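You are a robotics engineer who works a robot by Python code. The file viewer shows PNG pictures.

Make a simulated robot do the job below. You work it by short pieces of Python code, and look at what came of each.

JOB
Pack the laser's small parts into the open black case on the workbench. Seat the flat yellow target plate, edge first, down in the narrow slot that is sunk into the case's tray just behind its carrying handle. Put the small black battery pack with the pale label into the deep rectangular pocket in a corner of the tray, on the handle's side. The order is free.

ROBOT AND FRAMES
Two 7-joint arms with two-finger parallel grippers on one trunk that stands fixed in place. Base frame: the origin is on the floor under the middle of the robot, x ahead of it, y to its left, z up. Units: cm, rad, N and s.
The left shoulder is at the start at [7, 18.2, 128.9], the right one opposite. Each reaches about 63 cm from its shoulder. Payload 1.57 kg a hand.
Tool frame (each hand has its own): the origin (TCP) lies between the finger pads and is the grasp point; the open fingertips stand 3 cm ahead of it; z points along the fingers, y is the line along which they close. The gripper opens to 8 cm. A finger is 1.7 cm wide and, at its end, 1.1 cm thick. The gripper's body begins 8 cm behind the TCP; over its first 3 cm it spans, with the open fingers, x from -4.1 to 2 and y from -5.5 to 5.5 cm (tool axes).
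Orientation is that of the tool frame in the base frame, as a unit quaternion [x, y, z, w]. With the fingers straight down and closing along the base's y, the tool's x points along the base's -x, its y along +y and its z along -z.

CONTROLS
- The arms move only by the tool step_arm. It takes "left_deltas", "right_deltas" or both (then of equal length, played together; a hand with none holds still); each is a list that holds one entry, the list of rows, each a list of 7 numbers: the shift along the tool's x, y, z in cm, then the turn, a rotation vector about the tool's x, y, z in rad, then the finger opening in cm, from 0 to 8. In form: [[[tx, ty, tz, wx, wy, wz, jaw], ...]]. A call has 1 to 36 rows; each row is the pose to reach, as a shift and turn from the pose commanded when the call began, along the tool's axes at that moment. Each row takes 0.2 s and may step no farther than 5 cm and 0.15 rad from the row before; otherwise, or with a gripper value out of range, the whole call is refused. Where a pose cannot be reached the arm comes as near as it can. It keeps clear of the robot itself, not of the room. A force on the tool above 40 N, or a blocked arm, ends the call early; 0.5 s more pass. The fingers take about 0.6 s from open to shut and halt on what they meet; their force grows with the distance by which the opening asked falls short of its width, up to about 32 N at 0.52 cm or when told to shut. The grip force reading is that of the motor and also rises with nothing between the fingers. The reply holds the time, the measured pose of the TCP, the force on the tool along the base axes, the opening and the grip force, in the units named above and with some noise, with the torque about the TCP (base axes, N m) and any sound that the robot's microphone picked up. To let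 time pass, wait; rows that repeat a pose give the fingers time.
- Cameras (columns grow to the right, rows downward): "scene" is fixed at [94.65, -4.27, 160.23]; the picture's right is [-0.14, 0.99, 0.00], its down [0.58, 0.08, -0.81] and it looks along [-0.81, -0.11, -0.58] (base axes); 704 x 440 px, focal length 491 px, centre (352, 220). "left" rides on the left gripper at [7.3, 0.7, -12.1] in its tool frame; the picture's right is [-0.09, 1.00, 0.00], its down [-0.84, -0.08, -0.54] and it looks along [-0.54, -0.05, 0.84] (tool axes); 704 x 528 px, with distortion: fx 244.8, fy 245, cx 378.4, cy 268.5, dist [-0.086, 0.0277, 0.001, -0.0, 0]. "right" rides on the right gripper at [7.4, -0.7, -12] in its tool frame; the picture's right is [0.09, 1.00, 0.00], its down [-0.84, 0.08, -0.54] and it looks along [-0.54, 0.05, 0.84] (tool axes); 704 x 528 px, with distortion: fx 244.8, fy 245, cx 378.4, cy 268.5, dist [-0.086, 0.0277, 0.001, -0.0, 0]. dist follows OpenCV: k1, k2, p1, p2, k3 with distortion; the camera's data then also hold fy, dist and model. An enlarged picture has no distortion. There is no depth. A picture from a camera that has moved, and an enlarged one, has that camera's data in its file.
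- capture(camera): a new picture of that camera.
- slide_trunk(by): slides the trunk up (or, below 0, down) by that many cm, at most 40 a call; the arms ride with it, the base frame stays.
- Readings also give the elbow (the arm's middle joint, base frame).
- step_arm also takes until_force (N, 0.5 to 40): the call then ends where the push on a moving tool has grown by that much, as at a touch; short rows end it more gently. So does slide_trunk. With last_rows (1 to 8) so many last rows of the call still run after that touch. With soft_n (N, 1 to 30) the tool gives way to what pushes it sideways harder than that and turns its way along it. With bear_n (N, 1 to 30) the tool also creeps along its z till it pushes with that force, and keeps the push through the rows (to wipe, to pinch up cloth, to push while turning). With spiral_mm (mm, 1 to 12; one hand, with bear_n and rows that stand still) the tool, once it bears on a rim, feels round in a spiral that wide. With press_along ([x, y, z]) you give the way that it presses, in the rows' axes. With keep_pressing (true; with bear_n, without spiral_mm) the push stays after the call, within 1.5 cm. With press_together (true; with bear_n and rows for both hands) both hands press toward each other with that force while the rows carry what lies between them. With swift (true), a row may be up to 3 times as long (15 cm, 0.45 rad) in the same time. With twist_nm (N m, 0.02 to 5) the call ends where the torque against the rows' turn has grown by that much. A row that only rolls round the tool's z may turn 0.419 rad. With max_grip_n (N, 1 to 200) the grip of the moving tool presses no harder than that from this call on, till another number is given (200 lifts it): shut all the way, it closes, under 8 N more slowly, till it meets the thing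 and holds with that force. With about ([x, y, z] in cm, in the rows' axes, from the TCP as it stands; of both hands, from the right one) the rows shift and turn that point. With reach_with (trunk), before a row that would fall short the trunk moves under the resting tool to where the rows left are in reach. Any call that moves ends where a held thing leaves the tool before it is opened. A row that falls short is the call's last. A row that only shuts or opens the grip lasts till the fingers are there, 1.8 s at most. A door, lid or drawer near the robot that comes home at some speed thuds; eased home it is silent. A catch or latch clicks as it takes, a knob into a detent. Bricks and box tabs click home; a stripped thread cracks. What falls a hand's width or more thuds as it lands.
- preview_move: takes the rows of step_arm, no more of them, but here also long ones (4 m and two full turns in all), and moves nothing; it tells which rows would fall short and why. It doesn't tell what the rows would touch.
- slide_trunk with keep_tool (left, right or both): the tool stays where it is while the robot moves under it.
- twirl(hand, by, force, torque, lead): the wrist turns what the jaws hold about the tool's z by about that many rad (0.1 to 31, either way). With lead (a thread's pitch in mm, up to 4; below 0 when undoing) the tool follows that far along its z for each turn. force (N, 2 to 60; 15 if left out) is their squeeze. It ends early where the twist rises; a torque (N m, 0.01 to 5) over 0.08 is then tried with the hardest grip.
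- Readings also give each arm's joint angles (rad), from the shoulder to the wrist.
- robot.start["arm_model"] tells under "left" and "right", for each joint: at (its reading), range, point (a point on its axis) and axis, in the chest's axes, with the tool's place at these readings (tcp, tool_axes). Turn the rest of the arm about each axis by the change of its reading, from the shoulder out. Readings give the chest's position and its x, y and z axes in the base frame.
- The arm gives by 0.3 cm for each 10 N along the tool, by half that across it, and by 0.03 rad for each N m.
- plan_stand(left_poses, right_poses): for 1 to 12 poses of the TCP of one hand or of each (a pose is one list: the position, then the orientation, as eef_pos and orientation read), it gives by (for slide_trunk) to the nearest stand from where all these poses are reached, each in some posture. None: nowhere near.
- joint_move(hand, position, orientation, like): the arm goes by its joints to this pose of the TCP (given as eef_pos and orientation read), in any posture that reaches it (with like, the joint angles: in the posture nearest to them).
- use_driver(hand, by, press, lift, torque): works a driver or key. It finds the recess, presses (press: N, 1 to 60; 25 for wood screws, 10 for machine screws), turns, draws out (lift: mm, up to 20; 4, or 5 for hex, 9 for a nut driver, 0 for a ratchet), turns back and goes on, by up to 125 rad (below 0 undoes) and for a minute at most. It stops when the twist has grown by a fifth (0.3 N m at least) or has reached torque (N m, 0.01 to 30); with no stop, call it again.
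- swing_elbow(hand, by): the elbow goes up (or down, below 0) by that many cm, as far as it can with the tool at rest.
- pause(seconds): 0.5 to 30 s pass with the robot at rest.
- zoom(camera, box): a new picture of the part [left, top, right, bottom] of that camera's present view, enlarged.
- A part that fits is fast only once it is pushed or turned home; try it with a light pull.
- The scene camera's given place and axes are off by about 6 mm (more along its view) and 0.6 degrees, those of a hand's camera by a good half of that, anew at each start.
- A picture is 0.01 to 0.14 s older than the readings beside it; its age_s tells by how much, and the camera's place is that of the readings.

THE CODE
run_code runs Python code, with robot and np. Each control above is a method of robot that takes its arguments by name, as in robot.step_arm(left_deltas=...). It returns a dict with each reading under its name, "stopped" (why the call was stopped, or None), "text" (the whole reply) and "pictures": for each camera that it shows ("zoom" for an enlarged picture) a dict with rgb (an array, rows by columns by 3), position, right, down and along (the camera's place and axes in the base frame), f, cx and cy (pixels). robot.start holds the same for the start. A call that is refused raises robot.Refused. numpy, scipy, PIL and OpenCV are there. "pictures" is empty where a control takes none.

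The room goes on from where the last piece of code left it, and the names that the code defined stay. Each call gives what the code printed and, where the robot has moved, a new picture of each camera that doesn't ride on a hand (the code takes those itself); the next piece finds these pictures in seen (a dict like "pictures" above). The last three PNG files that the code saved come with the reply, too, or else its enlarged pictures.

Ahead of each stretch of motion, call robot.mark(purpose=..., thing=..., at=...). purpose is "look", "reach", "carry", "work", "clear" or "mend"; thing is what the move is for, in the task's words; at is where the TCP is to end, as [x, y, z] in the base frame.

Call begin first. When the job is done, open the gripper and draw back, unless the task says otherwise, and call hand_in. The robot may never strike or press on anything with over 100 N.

Request:
begin()

```text
The code runs in /workdir/runs/start0.
time_s: 0.0
left_eef_pos: [32.98, -1.59, 132.84]
left_orientation: [-0.001, 1.0, 0.0, -0.001]
left_force: [-0.4, -0.3, 0.1]
left_torque: [0.02, -0.03, 0.0]
left_opening: 8.0
left_grasp_force: 0.0
left_joint angles: [2.363, -0.152, -1.627, 0.731, -0.876, 2.009, -2.119]
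left_elbow: [22.24, 12.63, 144.21]
right_eef_pos: [19.86, -19.75, 132.79]
right_orientation: [0.0, 1.0, 0.0, 0.0]
right_force: [-0.4, 0.2, 0.5]
right_torque: [0.0, -0.02, 0.02]
right_opening: 8.01
right_grasp_force: 0.0
right_joint angles: [0.047, 2.309, 0.892, 1.908, -0.473, 1.927, -2.234]
right_elbow: [7.89, -33.51, 145.03]
trunk travel left (down, up): [-92.7, 1.3]
chest position: [0.33, -0.21, 128.9]
chest axes: [[1.0, 0.0004, -0.0017], [-0.0004, 1.0, 0.0014], [0.0017, -0.0014, 1.0]]
at 0 s; pictures: scene
```

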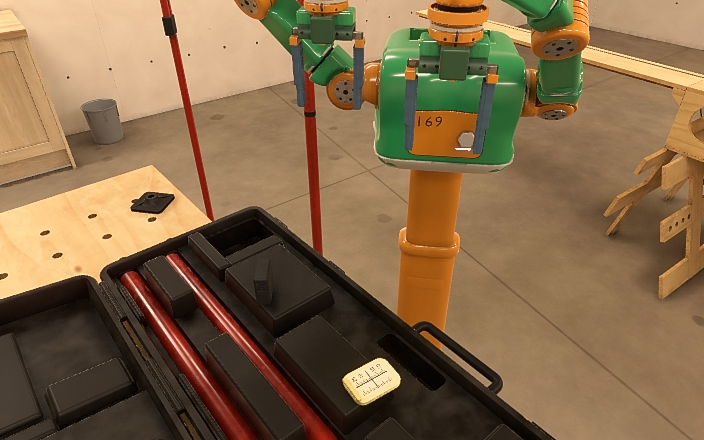

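```python
import numpy as np, json
from PIL import Image
print(robot.start.keys())
print(robot.start['arm_model'])
for k,v in robot.start['pictures'].items():
    print(k,{a:b for a,b in v.items() if a!='rgb'})
def save(p,n): Image.fromarray(np.asarray(p['rgb']).astype(np.uint8)).save(n)
r=robot.capture(camera='left'); pl0=r['pictures']['left']; save(pl0,'l0.png')
print({a:b for a,b in pl0.items() if a!='rgb'})
r=robot.capture(camera='right'); pr0=r['pictures']['right']; save(pr0,'r0.png')
r=robot.zoom(camera='scene',box=[150,190,550,440]); pz0=r['pictures']['zoom']; save(pz0,'z0.png')
print({a:b for a,b in pz0.items() if a!='rgb'}, pz0['rgb'].shape)
```

```text
dict_keys(['stopped', 'text', 'time_s', 'left_eef_pos', 'left_orientation', 'left_force', 'left_torque', 'left_opening', 'left_grasp_force', 'left_joint angles', 'left_elbow', 'right_eef_pos', 'right_orientation', 'right_force', 'right_torque', 'right_opening', 'right_grasp_force', 'right_joint angles', 'right_elbow', 'trunk travel left (down, up)', 'chest position', 'chest axes', 'pictures', 'arm_model'])
{'left': {'at': [2.36283, -0.15115, -1.627, 0.73059, -0.87668, 2.00905, -2.11953], 'range': [[-1.15192, 2.96706], [-0.40143, 2.56563], [-2.56563, 2.56563], [0.03491, 2.51327], [-2.86234, 2.86234], [-2.00713, 2.00713], [-3.00197, 3.00197]], 'point': [[6.78, 13.16, -0.03], [6.78, 18.38, -0.03], [11.33, 17.4, 4.59], [21.78, 12.9, 15.04], [25.97, 9.36, 19.1], [32.45, -1.2, 24.97], [32.47, -1.22, 19.47]], 'axis': [[0.0, -1.0, 0.0014], [-0.7129, 0.001, 0.7013], [-0.6933, 0.1496, -0.705], [0.7177, 0.0545, -0.6942], [-0.4727, 0.7702, -0.4282], [0.8521, 0.5233, 0.0006], [-0.0027, 0.0033, 1.0]], 'slides': [False, False, False, False, False, False, False], 'tcp': [32.51, -1.27, 3.97], 'tool_axes': [[-1.0, -0.002, -0.0027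], [-0.002, 1.0, -0.0033], [0.0027, -0.0033, -1.0]]}, 'right': {'at': [0.04765, 2.30837, 0.89221, 1.90799, -0.47386, 1.92754, -2.23367], 'range': [[-1.15192, 2.96706], [-0.40143, 2.56563], [-2.56563, 2.56563], [0.03491, 2.51327], [-2.86234, 2.86234], [-2.00713, 2.00713], [-3.00197, 3.00197]], 'point': [[6.78, -12.8, 0.01], [6.78, -18.02, 0.02], [6.57, -22.87, 4.42], [7.4, -32.99, 16.06], [11.49, -29.4, 20.19], [19.38, -19.26, 24.97], [19.39, -19.27, 19.47]], 'axis': [[0.0, -1.0, 0.0014], [-0.9988, -0.0001, -0.0493], [-0.0331, -0.7392, 0.6727], [-0.8004, 0.4227, 0.425], [0.5758, 0.7394, 0.349], [-0.7883, 0.6153, -0.0029], [0.0022, -0.0019, -1.0]], 'slides': [False, False, False, False, False, False, False], 'tcp': [19.43, -19.3, 3.97], 'tool_axes': [[-1.0, -0.0001, -0.0022], [-0.0001, 1.0, -0.0019], [0.0022, -0.0019, -1.0]]}}
scene {'position': array([ 94.65,  -4.27, 160.23]), 'right': array([-0.1408,  0.99  ,  0.    ]), 'down': array([ 0.5762,  0.082 , -0.8132]), 'along': array([-0.8051, -0.1145, -0.582 ]), 'f': 491.3, 'cx': 352.0, 'cy': 220.0, 'age_s': 0.096}
right {'position': array([ 12.57, -20.41, 144.87]), 'right': array([-9.320e-02,  9.956e-01,  4.000e-04]), 'down': array([0.8369, 0.0782, 0.5418]), 'along': array([ 0.5394,  0.0508, -0.8405]), 'f': 244.8, 'cx': 378.4, 'cy': 268.5, 'fy': 245.0, 'dist': array([-0.086 ,  0.0277,  0.001 , -0.    ,  0.    ]), 'model': 'radial', 'age_s': 0.041}
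left {'position': array([ 25.72,  -0.78, 144.88]), 'right': array([ 0.0907,  0.9959, -0.0017]), 'down': array([ 0.8374, -0.0753,  0.5413]), 'along': array([ 0.539 , -0.0506, -0.8408]), 'f': 244.8, 'cx': 378.4, 'cy': 268.5, 'fy': 245.0, 'dist': array([-0.086 ,  0.0277,  0.001 , -0.    ,  0.    ]), 'model': 'radial', 'age_s': 0.042}
{'position': array([ 25.72,  -0.78, 144.88]), 'right': array([ 0.0907,  0.9959, -0.0017]), 'down': array([ 0.8374, -0.0753,  0.5413]), 'along': array([ 0.539 , -0.0506, -0.8408]), 'f': 244.8, 'cx': 378.4, 'cy': 268.5, 'fy': 245.0, 'dist': array([-0.086 ,  0.0277,  0.001 , -0.    ,  0.    ]), 'model': 'radial', 'age_s': 0.042}
{'position': array([ 94.65,  -4.27, 160.23]), 'right': array([-0.1408,  0.99  ,  0.    ]), 'down': array([ 0.5762,  0.082 , -0.8132]), 'along': array([-0.8051, -0.1145, -0.582 ]), 'f': 864.7, 'cx': 355.5, 'cy': 52.8, 'age_s': 0.096} (440, 704, 3)
at 0 s; pictures: l0.png, r0.png, z0.png
```

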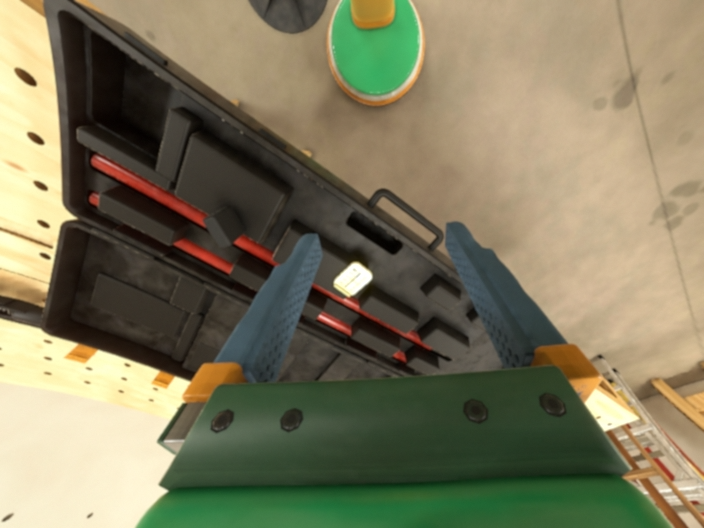

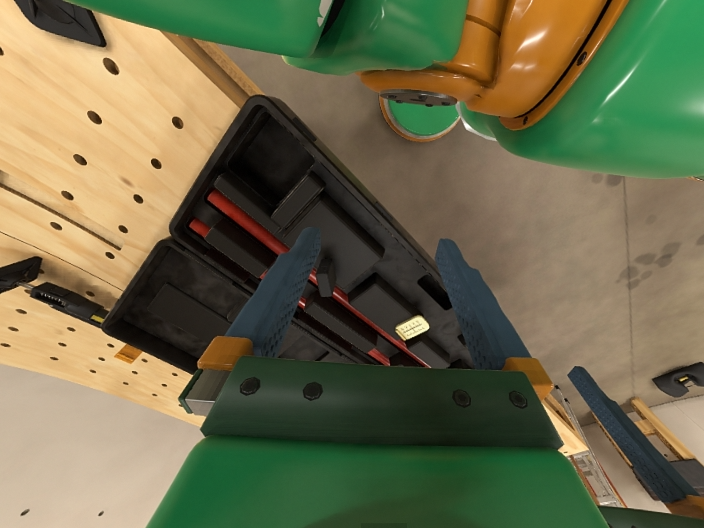

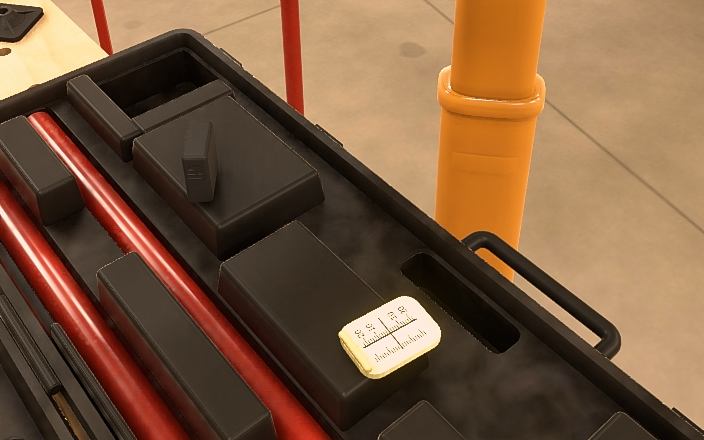

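```python
def Z(cam,box,n):
    r=robot.zoom(camera=cam,box=box); p=r['pictures']['zoom']; save(p,n); return p
zs_plate=Z('scene',[325,325,455,415],'a.png')
zs_bat=Z('scene',[215,240,325,320],'b.png')
zs_pock=Z('scene',[180,195,310,285],'c.png')
for p in (zs_plate,zs_bat,zs_pock): print({a:b for a,b in p.items() if a!='rgb'}, p['rgb'].shape)
```

```text
{'position': array([ 94.65,  -4.27, 160.23]), 'right': array([-0.1408,  0.99  ,  0.    ]), 'down': array([ 0.5762,  0.082 , -0.8132]), 'along': array([-0.8051, -0.1145, -0.582 ]), 'f': 2401.8, 'cx': 166.2, 'cy': -513.3, 'age_s': 0.096} (440, 704, 3)
{'position': array([ 94.65,  -4.27, 160.23]), 'right': array([-0.1408,  0.99  ,  0.    ]), 'down': array([ 0.5762,  0.082 , -0.8132]), 'along': array([-0.8051, -0.1145, -0.582 ]), 'f': 2702.0, 'cx': 803.0, 'cy': -110.0, 'age_s': 0.096} (440, 704, 3)
{'position': array([ 94.65,  -4.27, 160.23]), 'right': array([-0.1408,  0.99  ,  0.    ]), 'down': array([ 0.5762,  0.082 , -0.8132]), 'along': array([-0.8051, -0.1145, -0.582 ]), 'f': 2401.8, 'cx': 875.1, 'cy': 122.2, 'age_s': 0.096} (440, 704, 3)
at 0 s; pictures: a.png, b.png, c.png
```

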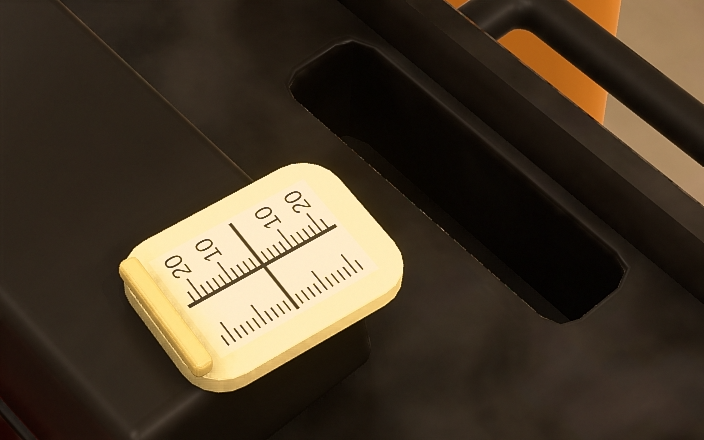

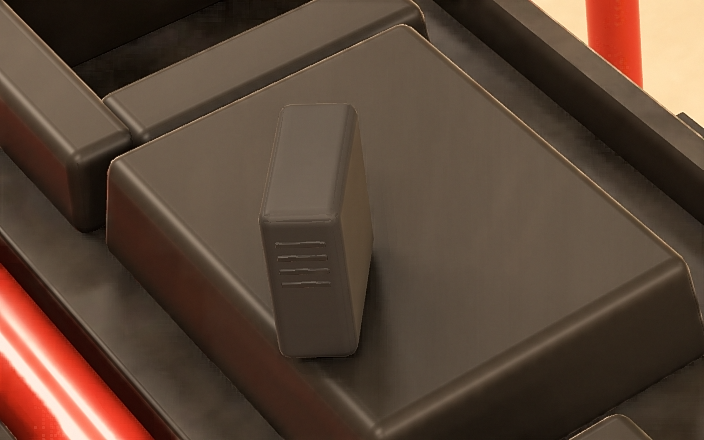

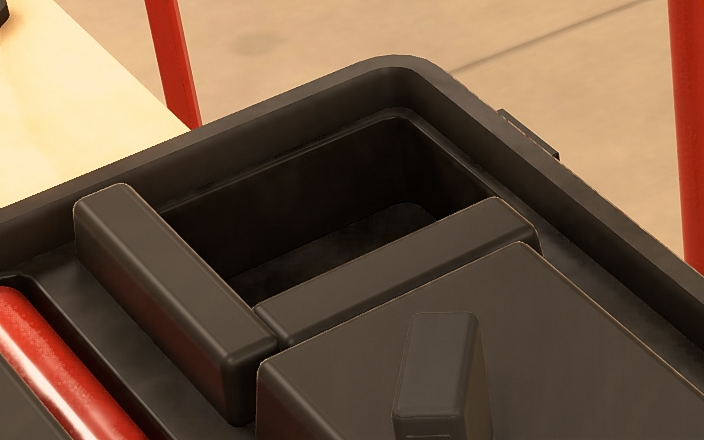

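```python
zl_plate=Z('left',[320,195,430,310],'a.png')
zr_plate=Z('right',[370,260,470,350],'b.png')
zl_bat=Z('left',[170,170,290,270],'c.png')
for p in (zl_plate,zr_plate,zl_bat): print({a:b for a,b in p.items() if a!='rgb'}, p['rgb'].shape)
```

```text
{'position': array([ 25.72,  -0.78, 144.88]), 'right': array([ 0.0907,  0.9959, -0.0017]), 'down': array([ 0.8374, -0.0753,  0.5413]), 'along': array([ 0.539 , -0.0506, -0.8408]), 'f': 1105.7, 'cx': 367.7, 'cy': 336.1, 'age_s': 0.042} (525, 704, 3)
{'position': array([ 12.57, -20.41, 144.87]), 'right': array([-9.320e-02,  9.956e-01,  4.000e-04]), 'down': array([0.8369, 0.0782, 0.5418]), 'along': array([ 0.5394,  0.0508, -0.8405]), 'f': 1401.0, 'cx': 108.7, 'cy': 49.5, 'age_s': 0.041} (525, 704, 3)
{'position': array([ 25.72,  -0.78, 144.88]), 'right': array([ 0.0907,  0.9959, -0.0017]), 'down': array([ 0.8374, -0.0753,  0.5413]), 'along': array([ 0.539 , -0.0506, -0.8408]), 'f': 1207.8, 'cx': 1119.0, 'cy': 517.2, 'age_s': 0.042} (525, 704, 3)
at 0 s; pictures: a.png, b.png, c.png
```

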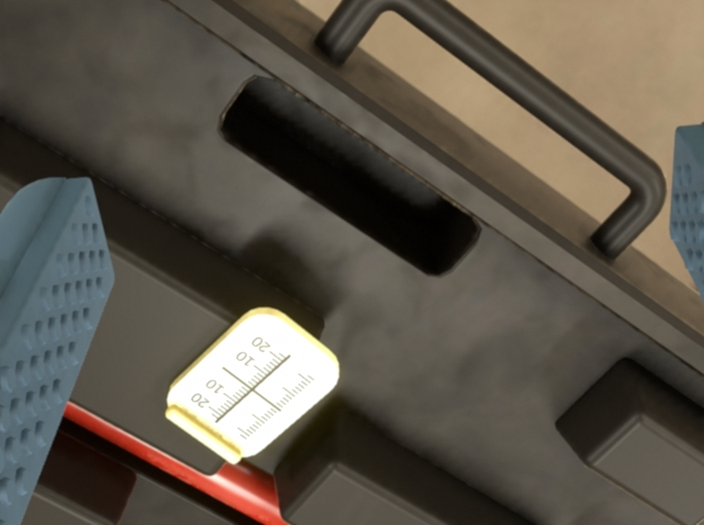

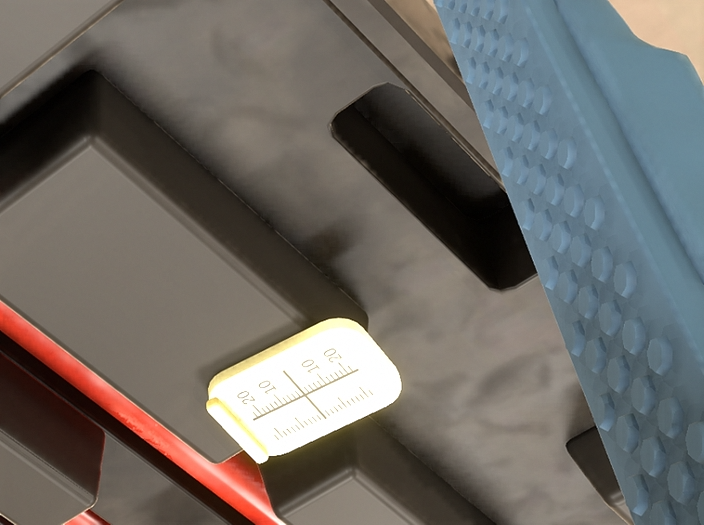

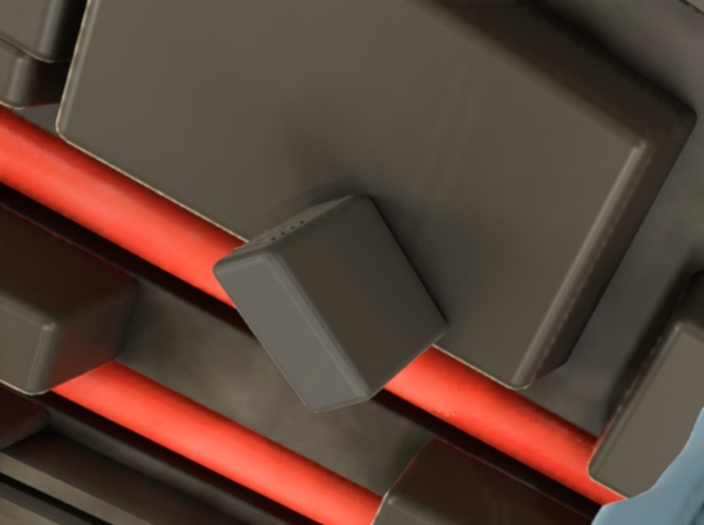

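```python
zr_bat=Z('right',[285,240,375,310],'a.png')
zr_pock=Z('right',[195,90,375,250],'b.png')
zl_pock=Z('left',[40,10,230,200],'c.png')
for p in (zr_bat,zr_pock,zl_pock): print({a:b for a,b in p.items() if a!='rgb'}, p['rgb'].shape)
```

```text
{'position': array([ 12.57, -20.41, 144.87]), 'right': array([-9.320e-02,  9.956e-01,  4.000e-04]), 'down': array([0.8369, 0.0782, 0.5418]), 'along': array([ 0.5394,  0.0508, -0.8405]), 'f': 1812.6, 'cx': 715.3, 'cy': 213.7, 'age_s': 0.041} (525, 704, 3)
{'position': array([ 12.57, -20.41, 144.87]), 'right': array([-9.320e-02,  9.956e-01,  4.000e-04]), 'down': array([0.8369, 0.0782, 0.5418]), 'along': array([ 0.5394,  0.0508, -0.8405]), 'f': 743.6, 'cx': 655.3, 'cy': 580.9, 'age_s': 0.041} (525, 704, 3)
{'position': array([ 25.72,  -0.78, 144.88]), 'right': array([ 0.0907,  0.9959, -0.0017]), 'down': array([ 0.8374, -0.0753,  0.5413]), 'along': array([ 0.539 , -0.0506, -0.8408]), 'f': 621.7, 'cx': 998.6, 'cy': 705.2, 'age_s': 0.042} (525, 704, 3)
at 0 s; pictures: a.png, b.png, c.png
```

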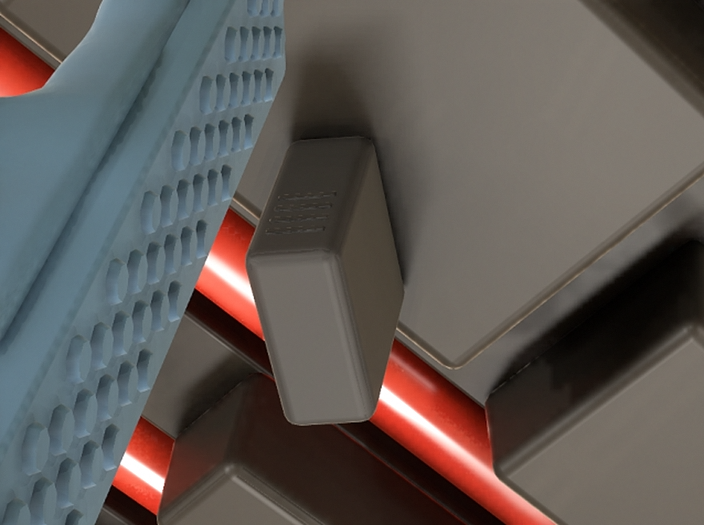

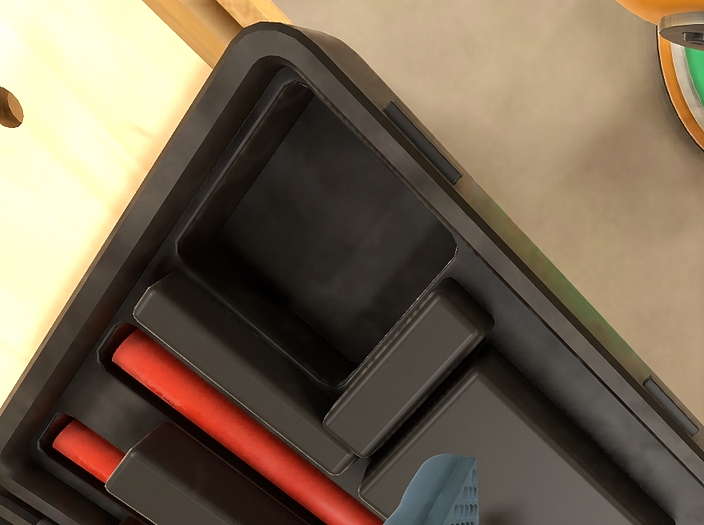

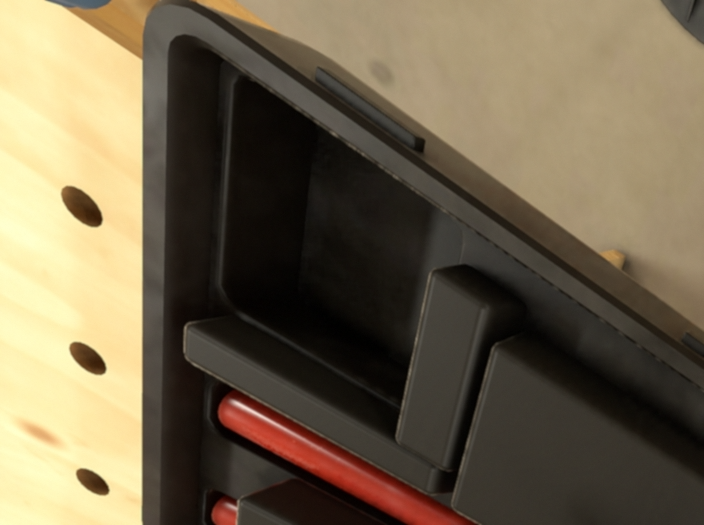

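```python
import cv2
np.set_printoptions(precision=2,suppress=True)
def ray(p,u,v):
    if 'dist' in p and p.get('dist') is not None:
        K=np.array([[p['f'],0,p['cx']],[0,p.get('fy',p['f']),p['cy']],[0,0,1]])
        x,y=cv2.undistortPointsIter(np.array([[[u,v]]],float),K,np.array(p['dist'],float),None,None,(3,100,1e-9))[0,0]
    else:
        x=(u-p['cx'])/p['f']; y=(v-p['cy'])/p['f']
    d=np.array(p['along'])+x*np.array(p['right'])+y*np.array(p['down'])
    return np.array(p['position'],float),d/np.linalg.norm(d)
def tri(*obs):
    A=np.zeros((3,3));b=np.zeros(3);R=[]
    for p,u,v in obs:
        o,d=ray(p,u,v);M=np.eye(3)-np.outer(d,d);A+=M;b+=M@o;R.append((o,M))
    X=np.linalg.solve(A,b)
    return X,np.array([np.linalg.norm(M@(X-o)) for o,M in R])
def onz(p,u,v,z):
    o,d=ray(p,u,v);return o+d*(z-o[2])/d[2]
def proj(p,X):
    X=np.atleast_2d(np.array(X,float))-np.array(p['position'])
    c=np.stack([X@np.array(p['right']),X@np.array(p['down']),X@np.array(p['along'])],1)
    x=c[:,0]/c[:,2];y=c[:,1]/c[:,2]
    if p.get('dist') is not None:
        k1,k2,p1,p2,k3=p['dist'];r2=x*x+y*y;s=1+k1*r2+k2*r2*r2+k3*r2**3
        x,y=x*s+2*p1*x*y+p2*(r2+2*x*x),y*s+p1*(r2+2*y*y)+2*p2*x*y
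    return np.stack([x*p['f']+p['cx'],y*p.get('fy',p['f'])+p['cy']],1)
print('cross',tri((zs_plate,264,265),(zl_plate,252,390),(zr_plate,305,396)))
print('scale end far(20 R)',tri((zs_plate,335,226),(zl_plate,289,356),(zr_plate,358,370)))
print('scale end rib',tri((zs_plate,189,306),(zl_plate,217,422),(zr_plate,254,418)))
print('cross top',tri((zs_plate,233,224),(zl_plate,224,368),(zr_plate,285,371)))
print('cross bot',tri((zs_plate,298,308),(zl_plate,279,410),(zr_plate,324,418)))
print('slot c1',tri((zs_plate,289,85),(zl_plate,220,128),(zr_plate,331,124)))
print('slot c2',tri((zs_plate,355,41),(zl_plate,256,75),(zr_plate,388,83)))
print('slot c3',tri((zs_plate,562,323),(zl_plate,437,276),(zr_plate,500,291)))
print('slot c4',tri((zs_plate,628,270),(zl_plate,481,228)))
print('bat top -x,-y',tri((zs_bat,285,105),(zl_bat,215,267),(zr_bat,248,258)))
print('bat top -x,+y',tri((zs_bat,353,105),(zl_bat,272,250),(zr_bat,333,255)))
print('bat top +x,+y',tri((zs_bat,337,219),(zl_bat,367,399),(zr_bat,372,420)))
print('bat top +x,-y',tri((zs_bat,261,219),(zl_bat,313,411),(zr_bat,287,423)))
print('bat bot -x,+y',tri((zs_bat,374,240),(zl_bat,366,196),(zr_bat,372,139)))
print('bat bot +x,+y',tri((zs_bat,356,353),(zl_bat,447,328),(zr_bat,404,288)))
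print('block corner',tri((zs_bat,378,432),(zl_bat,522,385),(zr_bat,455,366)))
print('pocket corner',tri((zs_pock,398,117),(zr_pock,300,82),(zl_pock,240,75)))
print('pocket floor corner',tri((zs_pock,408,204),(zr_pock,313,95)))
```

```text
cross (array([ 53.84,  -8.17, 104.93]), array([0.79, 0.41, 0.43]))
scale end far(20 R) (array([ 52.26,  -6.32, 104.86]), array([0.75, 0.4 , 0.4 ]))
scale end rib (array([ 55.39, -10.02, 104.91]), array([0.78, 0.39, 0.41]))
cross top (array([ 52.57,  -9.19, 104.89]), array([0.81, 0.43, 0.42]))
cross bot (array([ 55.07,  -7.14, 104.9 ]), array([0.81, 0.4 , 0.45]))
slot c1 (array([ 43.49,  -8.38, 100.29]), array([0.79, 0.51, 0.46]))
slot c2 (array([ 41.37,  -6.49, 100.25]), array([0.84, 0.55, 0.51]))
slot c3 (array([ 51.42,   0.34, 100.48]), array([0.72, 0.37, 0.47]))
slot c4 (array([ 49.05,   2.57, 100.25]), array([0.42, 0.42]))
bat top -x,-y (array([ 36.88, -28.62, 109.91]), array([1.09, 0.74, 0.47]))
bat top -x,+y (array([ 36.59, -26.67, 109.89]), array([1.09, 0.77, 0.48]))
bat top +x,+y (array([ 41.5 , -25.81, 109.96]), array([1.14, 0.79, 0.42]))
bat top +x,-y (array([ 41.78, -27.85, 109.94]), array([1.11, 0.71, 0.47]))
bat bot -x,+y (array([ 36.64, -26.61, 104.58]), array([1.14, 0.81, 0.46]))
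bat bot +x,+y (array([ 41.4 , -25.8 , 104.56]), array([1.08, 0.74, 0.39]))
block corner (array([ 44.09, -24.36, 104.22]), array([0.97, 0.58, 0.48]))
pocket corner (array([ 13.05, -37.7 , 100.41]), array([1.24, 0.46, 1.1 ]))
pocket floor corner (array([ 13.91, -37.92,  95.67]), array([1.29, 1.29]))
at 0 s; pictures: none, as the robot has not moved
```

```python
def gam(p,n,g=0.5):
    a=np.asarray(p['rgb']).astype(float)/255
    Image.fromarray((a**g*255).astype(np.uint8)).save(n)
zs_p2=Z('scene',[332,352,412,412],'a.png')
zs_slot=Z('scene',[368,322,468,398],'b.png'); gam(zs_slot,'b.png',0.55)
zl_slot=Z('left',[340,200,412,262],'c.png'); gam(zl_slot,'c.png',0.55)
```

```text
at 0 s; pictures: a.png, b.png, c.png
```

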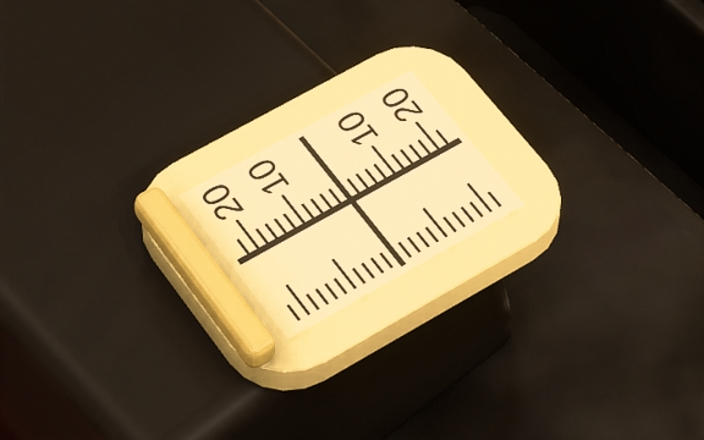

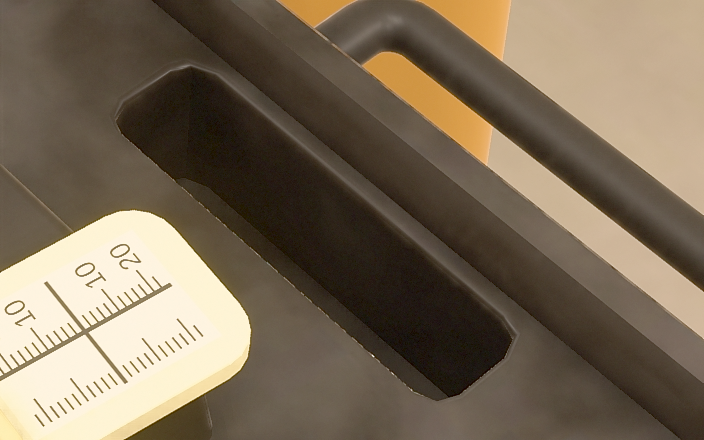

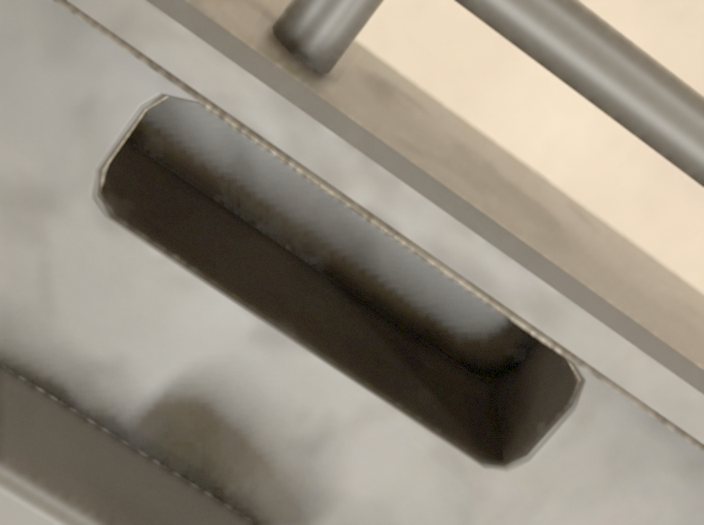

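```python
zs_fl=Z('scene',[390,90,510,165],'a.png')
zs_fr=Z('scene',[280,55,385,120],'b.png')
from scipy.spatial.transform import Rotation as Rot
st=robot.start
for h,p in (('left',zs_fl),('right',zs_fr)):
    R=Rot.from_quat(st[h+'_orientation']).as_matrix();t=np.array(st[h+'_eef_pos'])
    pts=[[x,y,3] for y in(-5.1,-4,4,5.1) for x in(-.85,.85)]
    print(h,np.c_[pts,proj(p,[t+R@np.array(q) for q in pts])])
zl_f=Z('left',[285,205,485,305],'c.png')
R=Rot.from_quat(st['left_orientation']).as_matrix();t=np.array(st['left_eef_pos'])
print(np.c_[pts,proj(zl_f,[t+R@np.array(q) for q in pts])])
```

```text
left [[ -0.85  -5.1    3.    42.75 309.41]
 [  0.85  -5.1    3.    47.4  277.02]
 [ -0.85  -4.     3.    90.25 312.41]
 [  0.85  -4.     3.    93.94 279.89]
 [ -0.85   4.     3.   441.02 334.52]
 [  0.85   4.     3.   437.64 301.12]
 [ -0.85   5.1    3.   490.01 337.61]
 [  0.85   5.1    3.   485.62 304.09]]
right [[ -0.85  -5.1    3.    70.41 299.92]
 [  0.85  -5.1    3.    87.12 273.74]
 [ -0.85  -4.     3.   114.89 302.38]
 [  0.85  -4.     3.   130.87 276.11]
 [ -0.85   4.     3.   442.68 320.49]
 [  0.85   4.     3.   453.23 293.61]
 [ -0.85   5.1    3.   488.35 323.01]
 [  0.85   5.1    3.   498.13 296.05]]
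[[ -0.85  -5.1    3.    78.2  266.2 ]
 [  0.85  -5.1    3.    56.08 190.53]
 [ -0.85  -4.     3.   130.96 261.91]
 [  0.85  -4.     3.   111.74 185.74]
 [ -0.85   4.     3.   525.42 229.86]
 [  0.85   4.     3.   528.46 149.86]
 [ -0.85   5.1    3.   581.18 225.33]
 [  0.85   5.1    3.   587.45 144.78]]
at 0 s; pictures: a.png, b.png, c.png
```

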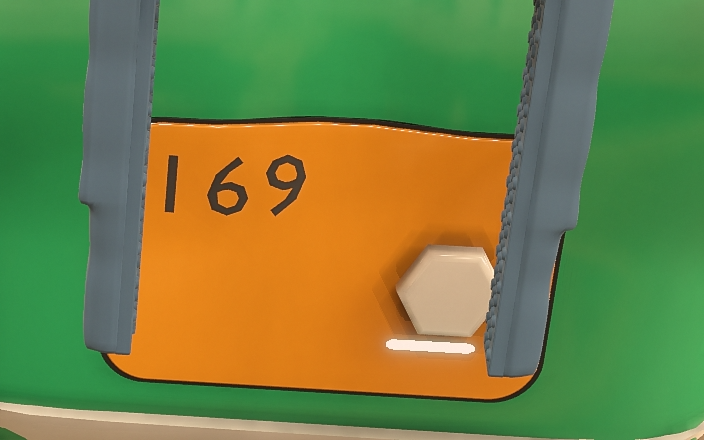

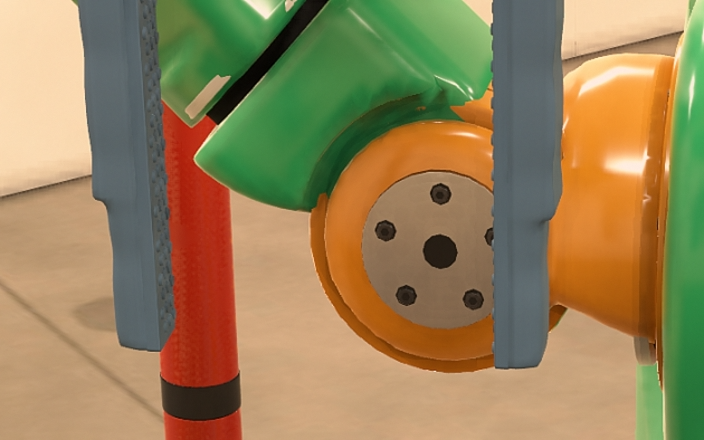

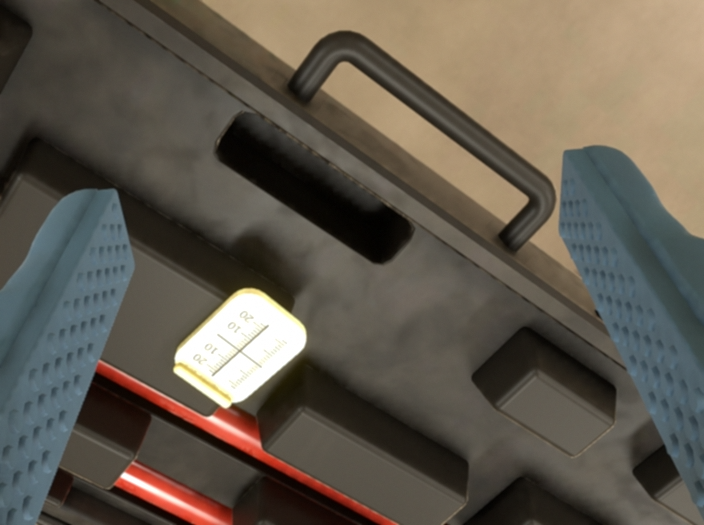

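```python
zr_f=Z('right',[285,205,485,305],'a.png')
R=Rot.from_quat(st['right_orientation']).as_matrix();t=np.array(st['right_eef_pos'])
print(np.c_[pts,proj(zr_f,[t+R@np.array(q) for q in pts])])
zr_lf=Z('right',[545,345,704,465],'b.png')
R=Rot.from_quat(st['left_orientation']).as_matrix();t=np.array(st['left_eef_pos'])
print(np.c_[pts,proj(zr_lf,[t+R@np.array(q) for q in pts])])
zs_holes=Z('scene',[0,160,200,290],'c.png')
```

```text
[[ -0.85  -5.1    3.    67.94 224.68]
 [  0.85  -5.1    3.    61.37 144.29]
 [ -0.85  -4.     3.   123.55 229.26]
 [  0.85  -4.     3.   120.19 149.41]
 [ -0.85   4.     3.   517.15 261.7 ]
 [  0.85   4.     3.   535.9  185.65]
 [ -0.85   5.1    3.   569.83 266.04]
 [  0.85   5.1    3.   591.45 190.49]]
[[  -0.85   -5.1     3.   -233.48  106.18]
 [   0.85   -5.1     3.   -209.05   63.67]
 [  -0.85   -4.      3.   -190.79  108.59]
 [   0.85   -4.      3.   -164.78   66.27]
 [  -0.85    4.      3.    114.11  125.85]
 [   0.85    4.      3.    151.22   84.87]
 [  -0.85    5.1     3.    155.28  128.18]
 [   0.85    5.1     3.    193.87   87.38]]
at 0 s; pictures: a.png, b.png, c.png
```

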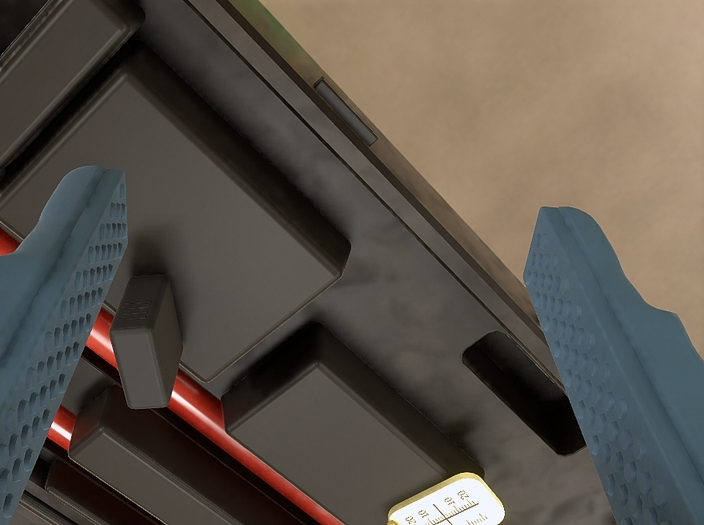

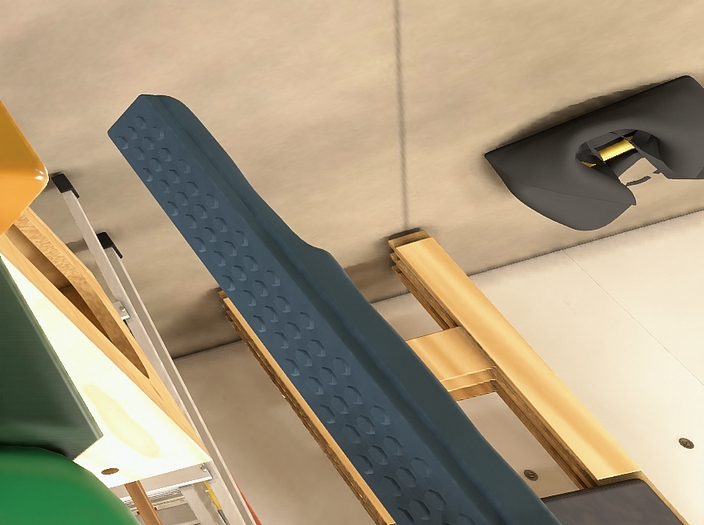

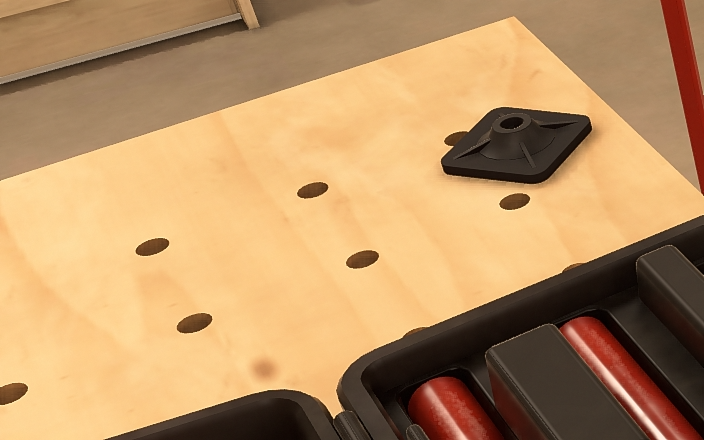

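```python
hs=[(312.5,190),(152.5,247),(362.5,259.5),(194.5,323),(514.5,201.5)]
def blobs(p,box,th):
    a=np.asarray(p['rgb']).astype(float).mean(2)
    m=np.zeros(a.shape,np.uint8); l,t,r,b=box; m[t:b,l:r]=a[t:b,l:r]<th
    n,lab,stt,c=cv2.connectedComponentsWithStats(m)
    return [(c[i]+0.5,stt[i,4]) for i in range(1,n) if 8<stt[i,4]<800]
print('R');[print(b) for b in blobs(pr0,(0,40,200,260),140)]
print('L');[print(b) for b in blobs(pl0,(0,40,62,260),170)]
print('S');[print(b) for b in blobs(zs_holes,(0,170,560,420),140)]
for h in hs:
    X=onz(zs_holes,*h,94.5);print(X,proj(pr0,X),proj(pl0,X))
```

```text
R
(array([96.14, 43.38]), np.int32(206))
(array([189.83,  50.17]), np.int32(465))
(array([ 1.66, 52.1 ]), np.int32(25))
(array([111.05,  66.35]), np.int32(175))
(array([ 94.49, 117.54]), np.int32(128))
(array([177.82, 122.66]), np.int32(111))
(array([ 80.11, 159.78]), np.int32(98))
(array([156.44, 163.76]), np.int32(88))
(array([ 54.54, 212.1 ]), np.int32(581))
(array([127.07, 182.17]), np.int32(21))
(array([ 67.42, 195.5 ]), np.int32(79))
(array([138.23, 198.83]), np.int32(70))
(array([ 56.07, 226.16]), np.int32(61))
(array([123.16, 229.07]), np.int32(56))
(array([  8.13, 235.39]), np.int32(19))
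(array([ 23.5 , 242.04]), np.int32(13))
(array([ 37., 248.]), np.int32(12))
(array([ 29.03, 256.06]), np.int32(198))
(array([ 53.91, 255.77]), np.int32(22))
(array([109.9 , 255.44]), np.int32(47))
L
(array([58.32, 81.46]), np.int32(673))
(array([25.95, 77.28]), np.int32(225))
(array([ 36.01, 138.58]), np.int32(132))
(array([ 40.97, 185.93]), np.int32(91))
(array([ 43.5, 224. ]), np.int32(68))
(array([ 59.24, 246.29]), np.int32(169))
(array([ 27.13, 238.34]), np.int32(198))
(array([ 45.42, 256.28]), np.int32(51))
S
(array([ 13.73, 175.43]), np.int32(43))
(array([312.79, 190.3 ]), np.int32(361))
(array([514.72, 201.62]), np.int32(378))
(array([152.46, 247.02]), np.int32(419))
(array([362.52, 259.46]), np.int32(435))
(array([194.57, 323.2 ]), np.int32(503))
(array([ 12.44, 392.82]), np.int32(454))
[ 10.69 -77.18  94.5 ] [[25.98 60.81]] [[-240.09   -3.17]]
[ 18.2  -83.88  94.5 ] [[ 19.59 113.97]] [[-166.26   90.92]]
[ 17.51 -69.53  94.5 ] [[113.02 123.75]] [[-35.96  95.54]]
[ 24.97 -76.31  94.5 ] [[ 97.32 163.56]] [[-17.79 152.1 ]]
[ 10.02 -62.8   94.5 ] [[130.85  75.79]] [[-70.3   15.07]]
at 0 s; pictures: none, as the robot has not moved
```

```python
from scipy.optimize import least_squares
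def tag(cam,*ps):
    for p in ps: p['cam']=cam
tag('scene',pz0,zs_plate,zs_bat,zs_pock,zs_p2,zs_slot,zs_fl,zs_fr,zs_holes)
tag('left',pl0,zl_plate,zl_bat,zl_pock,zl_slot,zl_f)
tag('right',pr0,zr_plate,zr_bat,zr_pock,zr_f,zr_lf)
def corr(p,c):
    B=np.stack([p['right'],p['down'],p['along']],1).astype(float)
    U,_,Vt=np.linalg.svd(B);B=U@Vt
    B2=B@Rot.from_rotvec(c[:3]).as_matrix()
    q={k:v for k,v in p.items()}
    q['right'],q['down'],q['along']=B2.T; q['position']=np.array(p['position'])+B@c[3:]
    return q
PTS={
'cross':[(zs_plate,264,265),(zl_plate,252,390),(zr_plate,305,396),(zs_p2,352.5,200)],
'far':[(zs_plate,335,226),(zl_plate,289,356),(zr_plate,358,370),(zs_p2,460.5,141)],
'rib':[(zs_plate,189,306),(zl_plate,217,422),(zr_plate,254,418),(zs_p2,239,262)],
'ctop':[(zs_plate,233,224),(zl_plate,224,368),(zr_plate,285,371),(zs_p2,302,137)],
'cbot':[(zs_plate,298,308),(zl_plate,279,410),(zr_plate,324,418),(zs_p2,402,265)],
's1':[(zs_plate,289,85),(zl_plate,220,128),(zr_plate,331,124)],
's2':[(zs_plate,355,41),(zl_plate,256,75),(zr_plate,388,83)],
's3':[(zs_plate,562,323),(zl_plate,437,276),(zr_plate,500,291)],
's4':[(zs_plate,628,270),(zl_plate,481,228)],
'b1':[(zs_bat,285,105),(zl_bat,215,267),(zr_bat,248,258)],
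'b2':[(zs_bat,353,105),(zl_bat,272,250),(zr_bat,333,255)],
'b3':[(zs_bat,337,219),(zl_bat,367,399),(zr_bat,372,420)],
'b4':[(zs_bat,261,219),(zl_bat,313,411),(zr_bat,287,423)],
'b5':[(zs_bat,374,240),(zl_bat,366,196),(zr_bat,372,139)],
'b6':[(zs_bat,356,353),(zl_bat,447,328),(zr_bat,404,288)],
'blk':[(zs_bat,378,432),(zl_bat,522,385),(zr_bat,455,366)],
'h1':[(zs_holes,362.5,259.5),(pr0,94.5,117.5)],
'h2':[(zs_holes,194.6,323.2),(pr0,80.1,159.8)],
'h3':[(zs_holes,514.7,201.6),(pr0,111.05,66.35)],
'h4':[(pr0,177.8,122.7),(pl0,25.95,77.3)],
'h5':[(pr0,156.4,163.8),(pl0,36,138.6)],
'h6':[(pr0,138.2,198.8),(pl0,41,185.9)],
'h7':[(pr0,123.2,229.1),(pl0,43.5,224)],
}
for k in PTS:
    if k[0]=='h': print(k,tri(*PTS[k]))
TL=(Rot.from_quat(st['left_orientation']).as_matrix(),np.array(st['left_eef_pos']))
TR=(Rot.from_quat(st['right_orientation']).as_matrix(),np.array(st['right_eef_pos']))
FING=[(TL,-1,-1,zs_fl,131,353),(TL,-1,1,zs_fl,488,375),(TR,-1,-1,zs_fr,160,350),(TR,-1,1,zs_fr,496,367),
(TL,1,-1,zl_f,117,189),(TL,-1,-1,zl_f,134,265),(TL,1,1,zl_f,564,151),(TL,-1,1,zl_f,560,233),
(TR,1,-1,zr_f,125,171),(TR,-1,-1,zr_f,128,246),(TR,1,1,zr_f,541,207),(TR,-1,1,zr_f,524,279),
(TL,1,1,zr_lf,141,95),(TL,-1,1,zr_lf,107,132)]
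cams=['scene','left','right']
def BA(PTS,FING,verbose=True):
    names=list(PTS)
    x0=np.r_[np.zeros(18),0.8,4.05,3,np.concatenate([tri(*PTS[n])[0] for n in names])]
    def res(x,split=False):
        C={c:x[6*i:6*i+6] for i,c in enumerate(cams)};cache={}
        def cp(p):
            if id(p) not in cache: cache[id(p)]=corr(p,C[p['cam']])
            return cache[id(p)]
        r=[];lab=[]
        for j,n in enumerate(names):
            X=x[21+3*j:24+3*j]
            for p,u,v in PTS[n]:
                s=p['f']*0.0012*(2.0 if n[0] in 'bs' else 1)*(0.6 if p['cam']=='scene' else 1)
                if n[0]=='h' and p['cam']!='scene': s=0.7
                r+=list((proj(cp(p),X)[0]-[u,v])/s);lab.append(n+p['cam'])
        a,b,c=x[18:21]
        for (R,t),sx,sy,p,u,v in FING:
            X=t+R@np.array([sx*a,sy*b,c]);d=np.linalg.norm(X-p['position'])
            r+=list((proj(cp(p),X)[0]-[u,v])/(p['f']*0.06/d));lab.append('f'+p['cam'])
        if split: return lab,np.array(r).reshape(-1,2)
        r+=list(C['scene']/np.r_[[0.0105]*3,.6,.6,.9])
        for h in('left','right'): r+=list(C[h]/np.r_[[0.006]*3,.35,.35,.45])
        r+=[(a-.8)/.1,(b-4.05)/.06,(c-3)/.07]
        return np.array(r)
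    s=least_squares(res,x0,loss='soft_l1',f_scale=2)
    x=s.x;C={c:x[6*i:6*i+6] for i,c in enumerate(cams)}
    P={n:x[21+3*j:24+3*j] for j,n in enumerate(names)}
    if verbose:
        print('cost',s.cost,'finger',x[18:21])
        for c in cams: print(c,np.degrees(C[c][:3]),C[c][3:])
        for n in names: print(n,P[n])
        lab,r=res(x,True); print([(l,q.round(1).tolist()) for l,q in zip(lab,r) if abs(q).max()>1.8])
    return C,P
C,P=BA(PTS,FING)
```

```text
h1 (array([ 16.82, -70.76,  94.61]), array([0.95, 0.95]))
h2 (array([ 24.41, -77.48,  94.71]), array([0.96, 0.96]))
h3 (array([  9.23, -64.04,  94.5 ]), array([0.94, 0.94]))
h4 (array([ 15.95, -54.81,  97.87]), array([0.13, 0.13]))
h5 (array([ 23.22, -61.39,  97.81]), array([0.03, 0.03]))
h6 (array([ 30.56, -68.23,  97.59]), array([0.06, 0.06]))
h7 (array([ 37.85, -74.73,  97.65]), array([0.11, 0.11]))
cost 12.296264015209893 finger [0.82 4.11 2.99]
scene [ 0.35 -0.4   0.19] [-0.65 -0.52 -0.39]
left [ 0.02  0.18 -0.03] [-0.41 -0.12  0.69]
right [ 0.05  0.14 -0.15] [-0.14 -0.31 -0.41]
cross [ 53.25  -8.64 105.27]
far [ 51.66  -6.81 105.24]
rib [ 54.82 -10.49 105.22]
ctop [ 52.    -9.68 105.25]
cbot [ 54.47  -7.6  105.22]
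s1 [ 42.99  -8.89 100.81]
s2 [ 40.87  -7.03 100.81]
s3 [ 50.79  -0.21 100.92]
s4 [ 48.6    1.77 100.82]
b1 [ 36.66 -29.05 110.16]
b2 [ 36.33 -27.1  110.18]
b3 [ 41.21 -26.24 110.25]
b4 [ 41.52 -28.27 110.19]
b5 [ 36.36 -27.05 104.92]
b6 [ 41.11 -26.23 104.88]
blk [ 43.76 -24.78 104.54]
h1 [ 16.49 -71.85  95.18]
h2 [ 24.14 -78.62  95.24]
h3 [  8.86 -65.05  95.15]
h4 [ 15.85 -57.01  95.37]
h5 [ 23.47 -63.8   95.37]
h6 [ 31.11 -70.76  95.27]
h7 [ 38.66 -77.33  95.46]
[]
at 0 s; pictures: none, as the robot has not moved
```

```python
def cp(p): return corr(p,C[p['cam']])
u=(P['s3']-P['s1'])+(P['s4']-P['s2']);u[2]=0;u/=np.linalg.norm(u);v=np.array([u[1],-u[0],0]);ez=np.array([0,0,1.])
S0=(P['s1']+P['s2']+P['s3']+P['s4'])/4
print('u',u,np.degrees(np.arctan2(u[1],u[0])),'v',v,'S0',S0)
def uv(X): X=np.array(X);return np.array([(X-S0)@u,(X-S0)@v,X[2]])
def W(a,b,z): X=S0+a*u+b*v;X[2]=z;return X
def ortho(p,z,ur,vr,s=40,g=0.6,o=None,e1=None,e2=None):
    o=S0 if o is None else o;e1=u if e1 is None else e1;e2=v if e2 is None else e2
    a=np.arange(ur[0],ur[1],1/s);b=np.arange(vr[0],vr[1],1/s)
    A,B=np.meshgrid(a,b);X=o+A[...,None]*e1+B[...,None]*e2;X[...,2]=z
    q=proj(cp(p),X.reshape(-1,3)).reshape(A.shape+(2,)).astype(np.float32)-0.5
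    im=cv2.remap(np.asarray(p['rgb']).astype(np.uint8),q[...,0],q[...,1],cv2.INTER_CUBIC)
    im=((im/255.)**g*255).astype(np.uint8)
    for k in range(int(np.ceil(ur[0])),int(ur[1])+1):
        x=int((k-ur[0])*s);cv2.line(im,(x,0),(x,6),(0,255,255),1);cv2.putText(im,str(k),(x-5,18),0,0.35,(0,255,255),1)
        for m in range(int(np.ceil(vr[0])),int(vr[1])+1):
            cv2.circle(im,(x,int((m-vr[0])*s)),1,(0,255,255),-1)
    for m in range(int(np.ceil(vr[0])),int(vr[1])+1):
        cv2.putText(im,str(m),(2,int((m-vr[0])*s)+4),0,0.35,(0,255,255),1)
    return im
pa=P['rib']-P['far'];pa[2]=0;pa/=np.linalg.norm(pa);pb=np.array([-pa[1],pa[0],0]);print('pa',pa,np.degrees(np.arctan2(pa[1],pa[0])),'pb',pb,uv(P['cross']))
ims=[ortho(p,105.24,(-4,4),(-4.5,4.5),s=50,g=1.3,o=P['cross'],e1=pb,e2=pa) for p in(zs_p2,zl_plate,zr_plate)]
Image.fromarray(np.hstack(ims)).save('a.png')
ims=[ortho(p,100.84,(-9,9),(-8,4),s=32) for p in(zs_slot,zl_plate,zr_plate,pz0)]
Image.fromarray(np.vstack([np.hstack(ims[:2]),np.hstack(ims[2:])])).save('b.png')
ims=[ortho(p,100.84,(-50,-28),(-8,14),s=22) for p in(zs_pock,zl_pock,zr_pock)]
Image.fromarray(np.hstack(ims)).save('c.png')
```

```text
u [0.66 0.75 0.  ] 48.3616792455945 v [ 0.75 -0.66  0.  ] S0 [ 45.81  -3.59 100.84]
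pa [ 0.65 -0.76  0.  ] -49.29682840437862 pb [0.76 0.65 0.  ] [  1.17   8.92 105.27]
at 0 s; pictures: a.png, b.png, c.png
```

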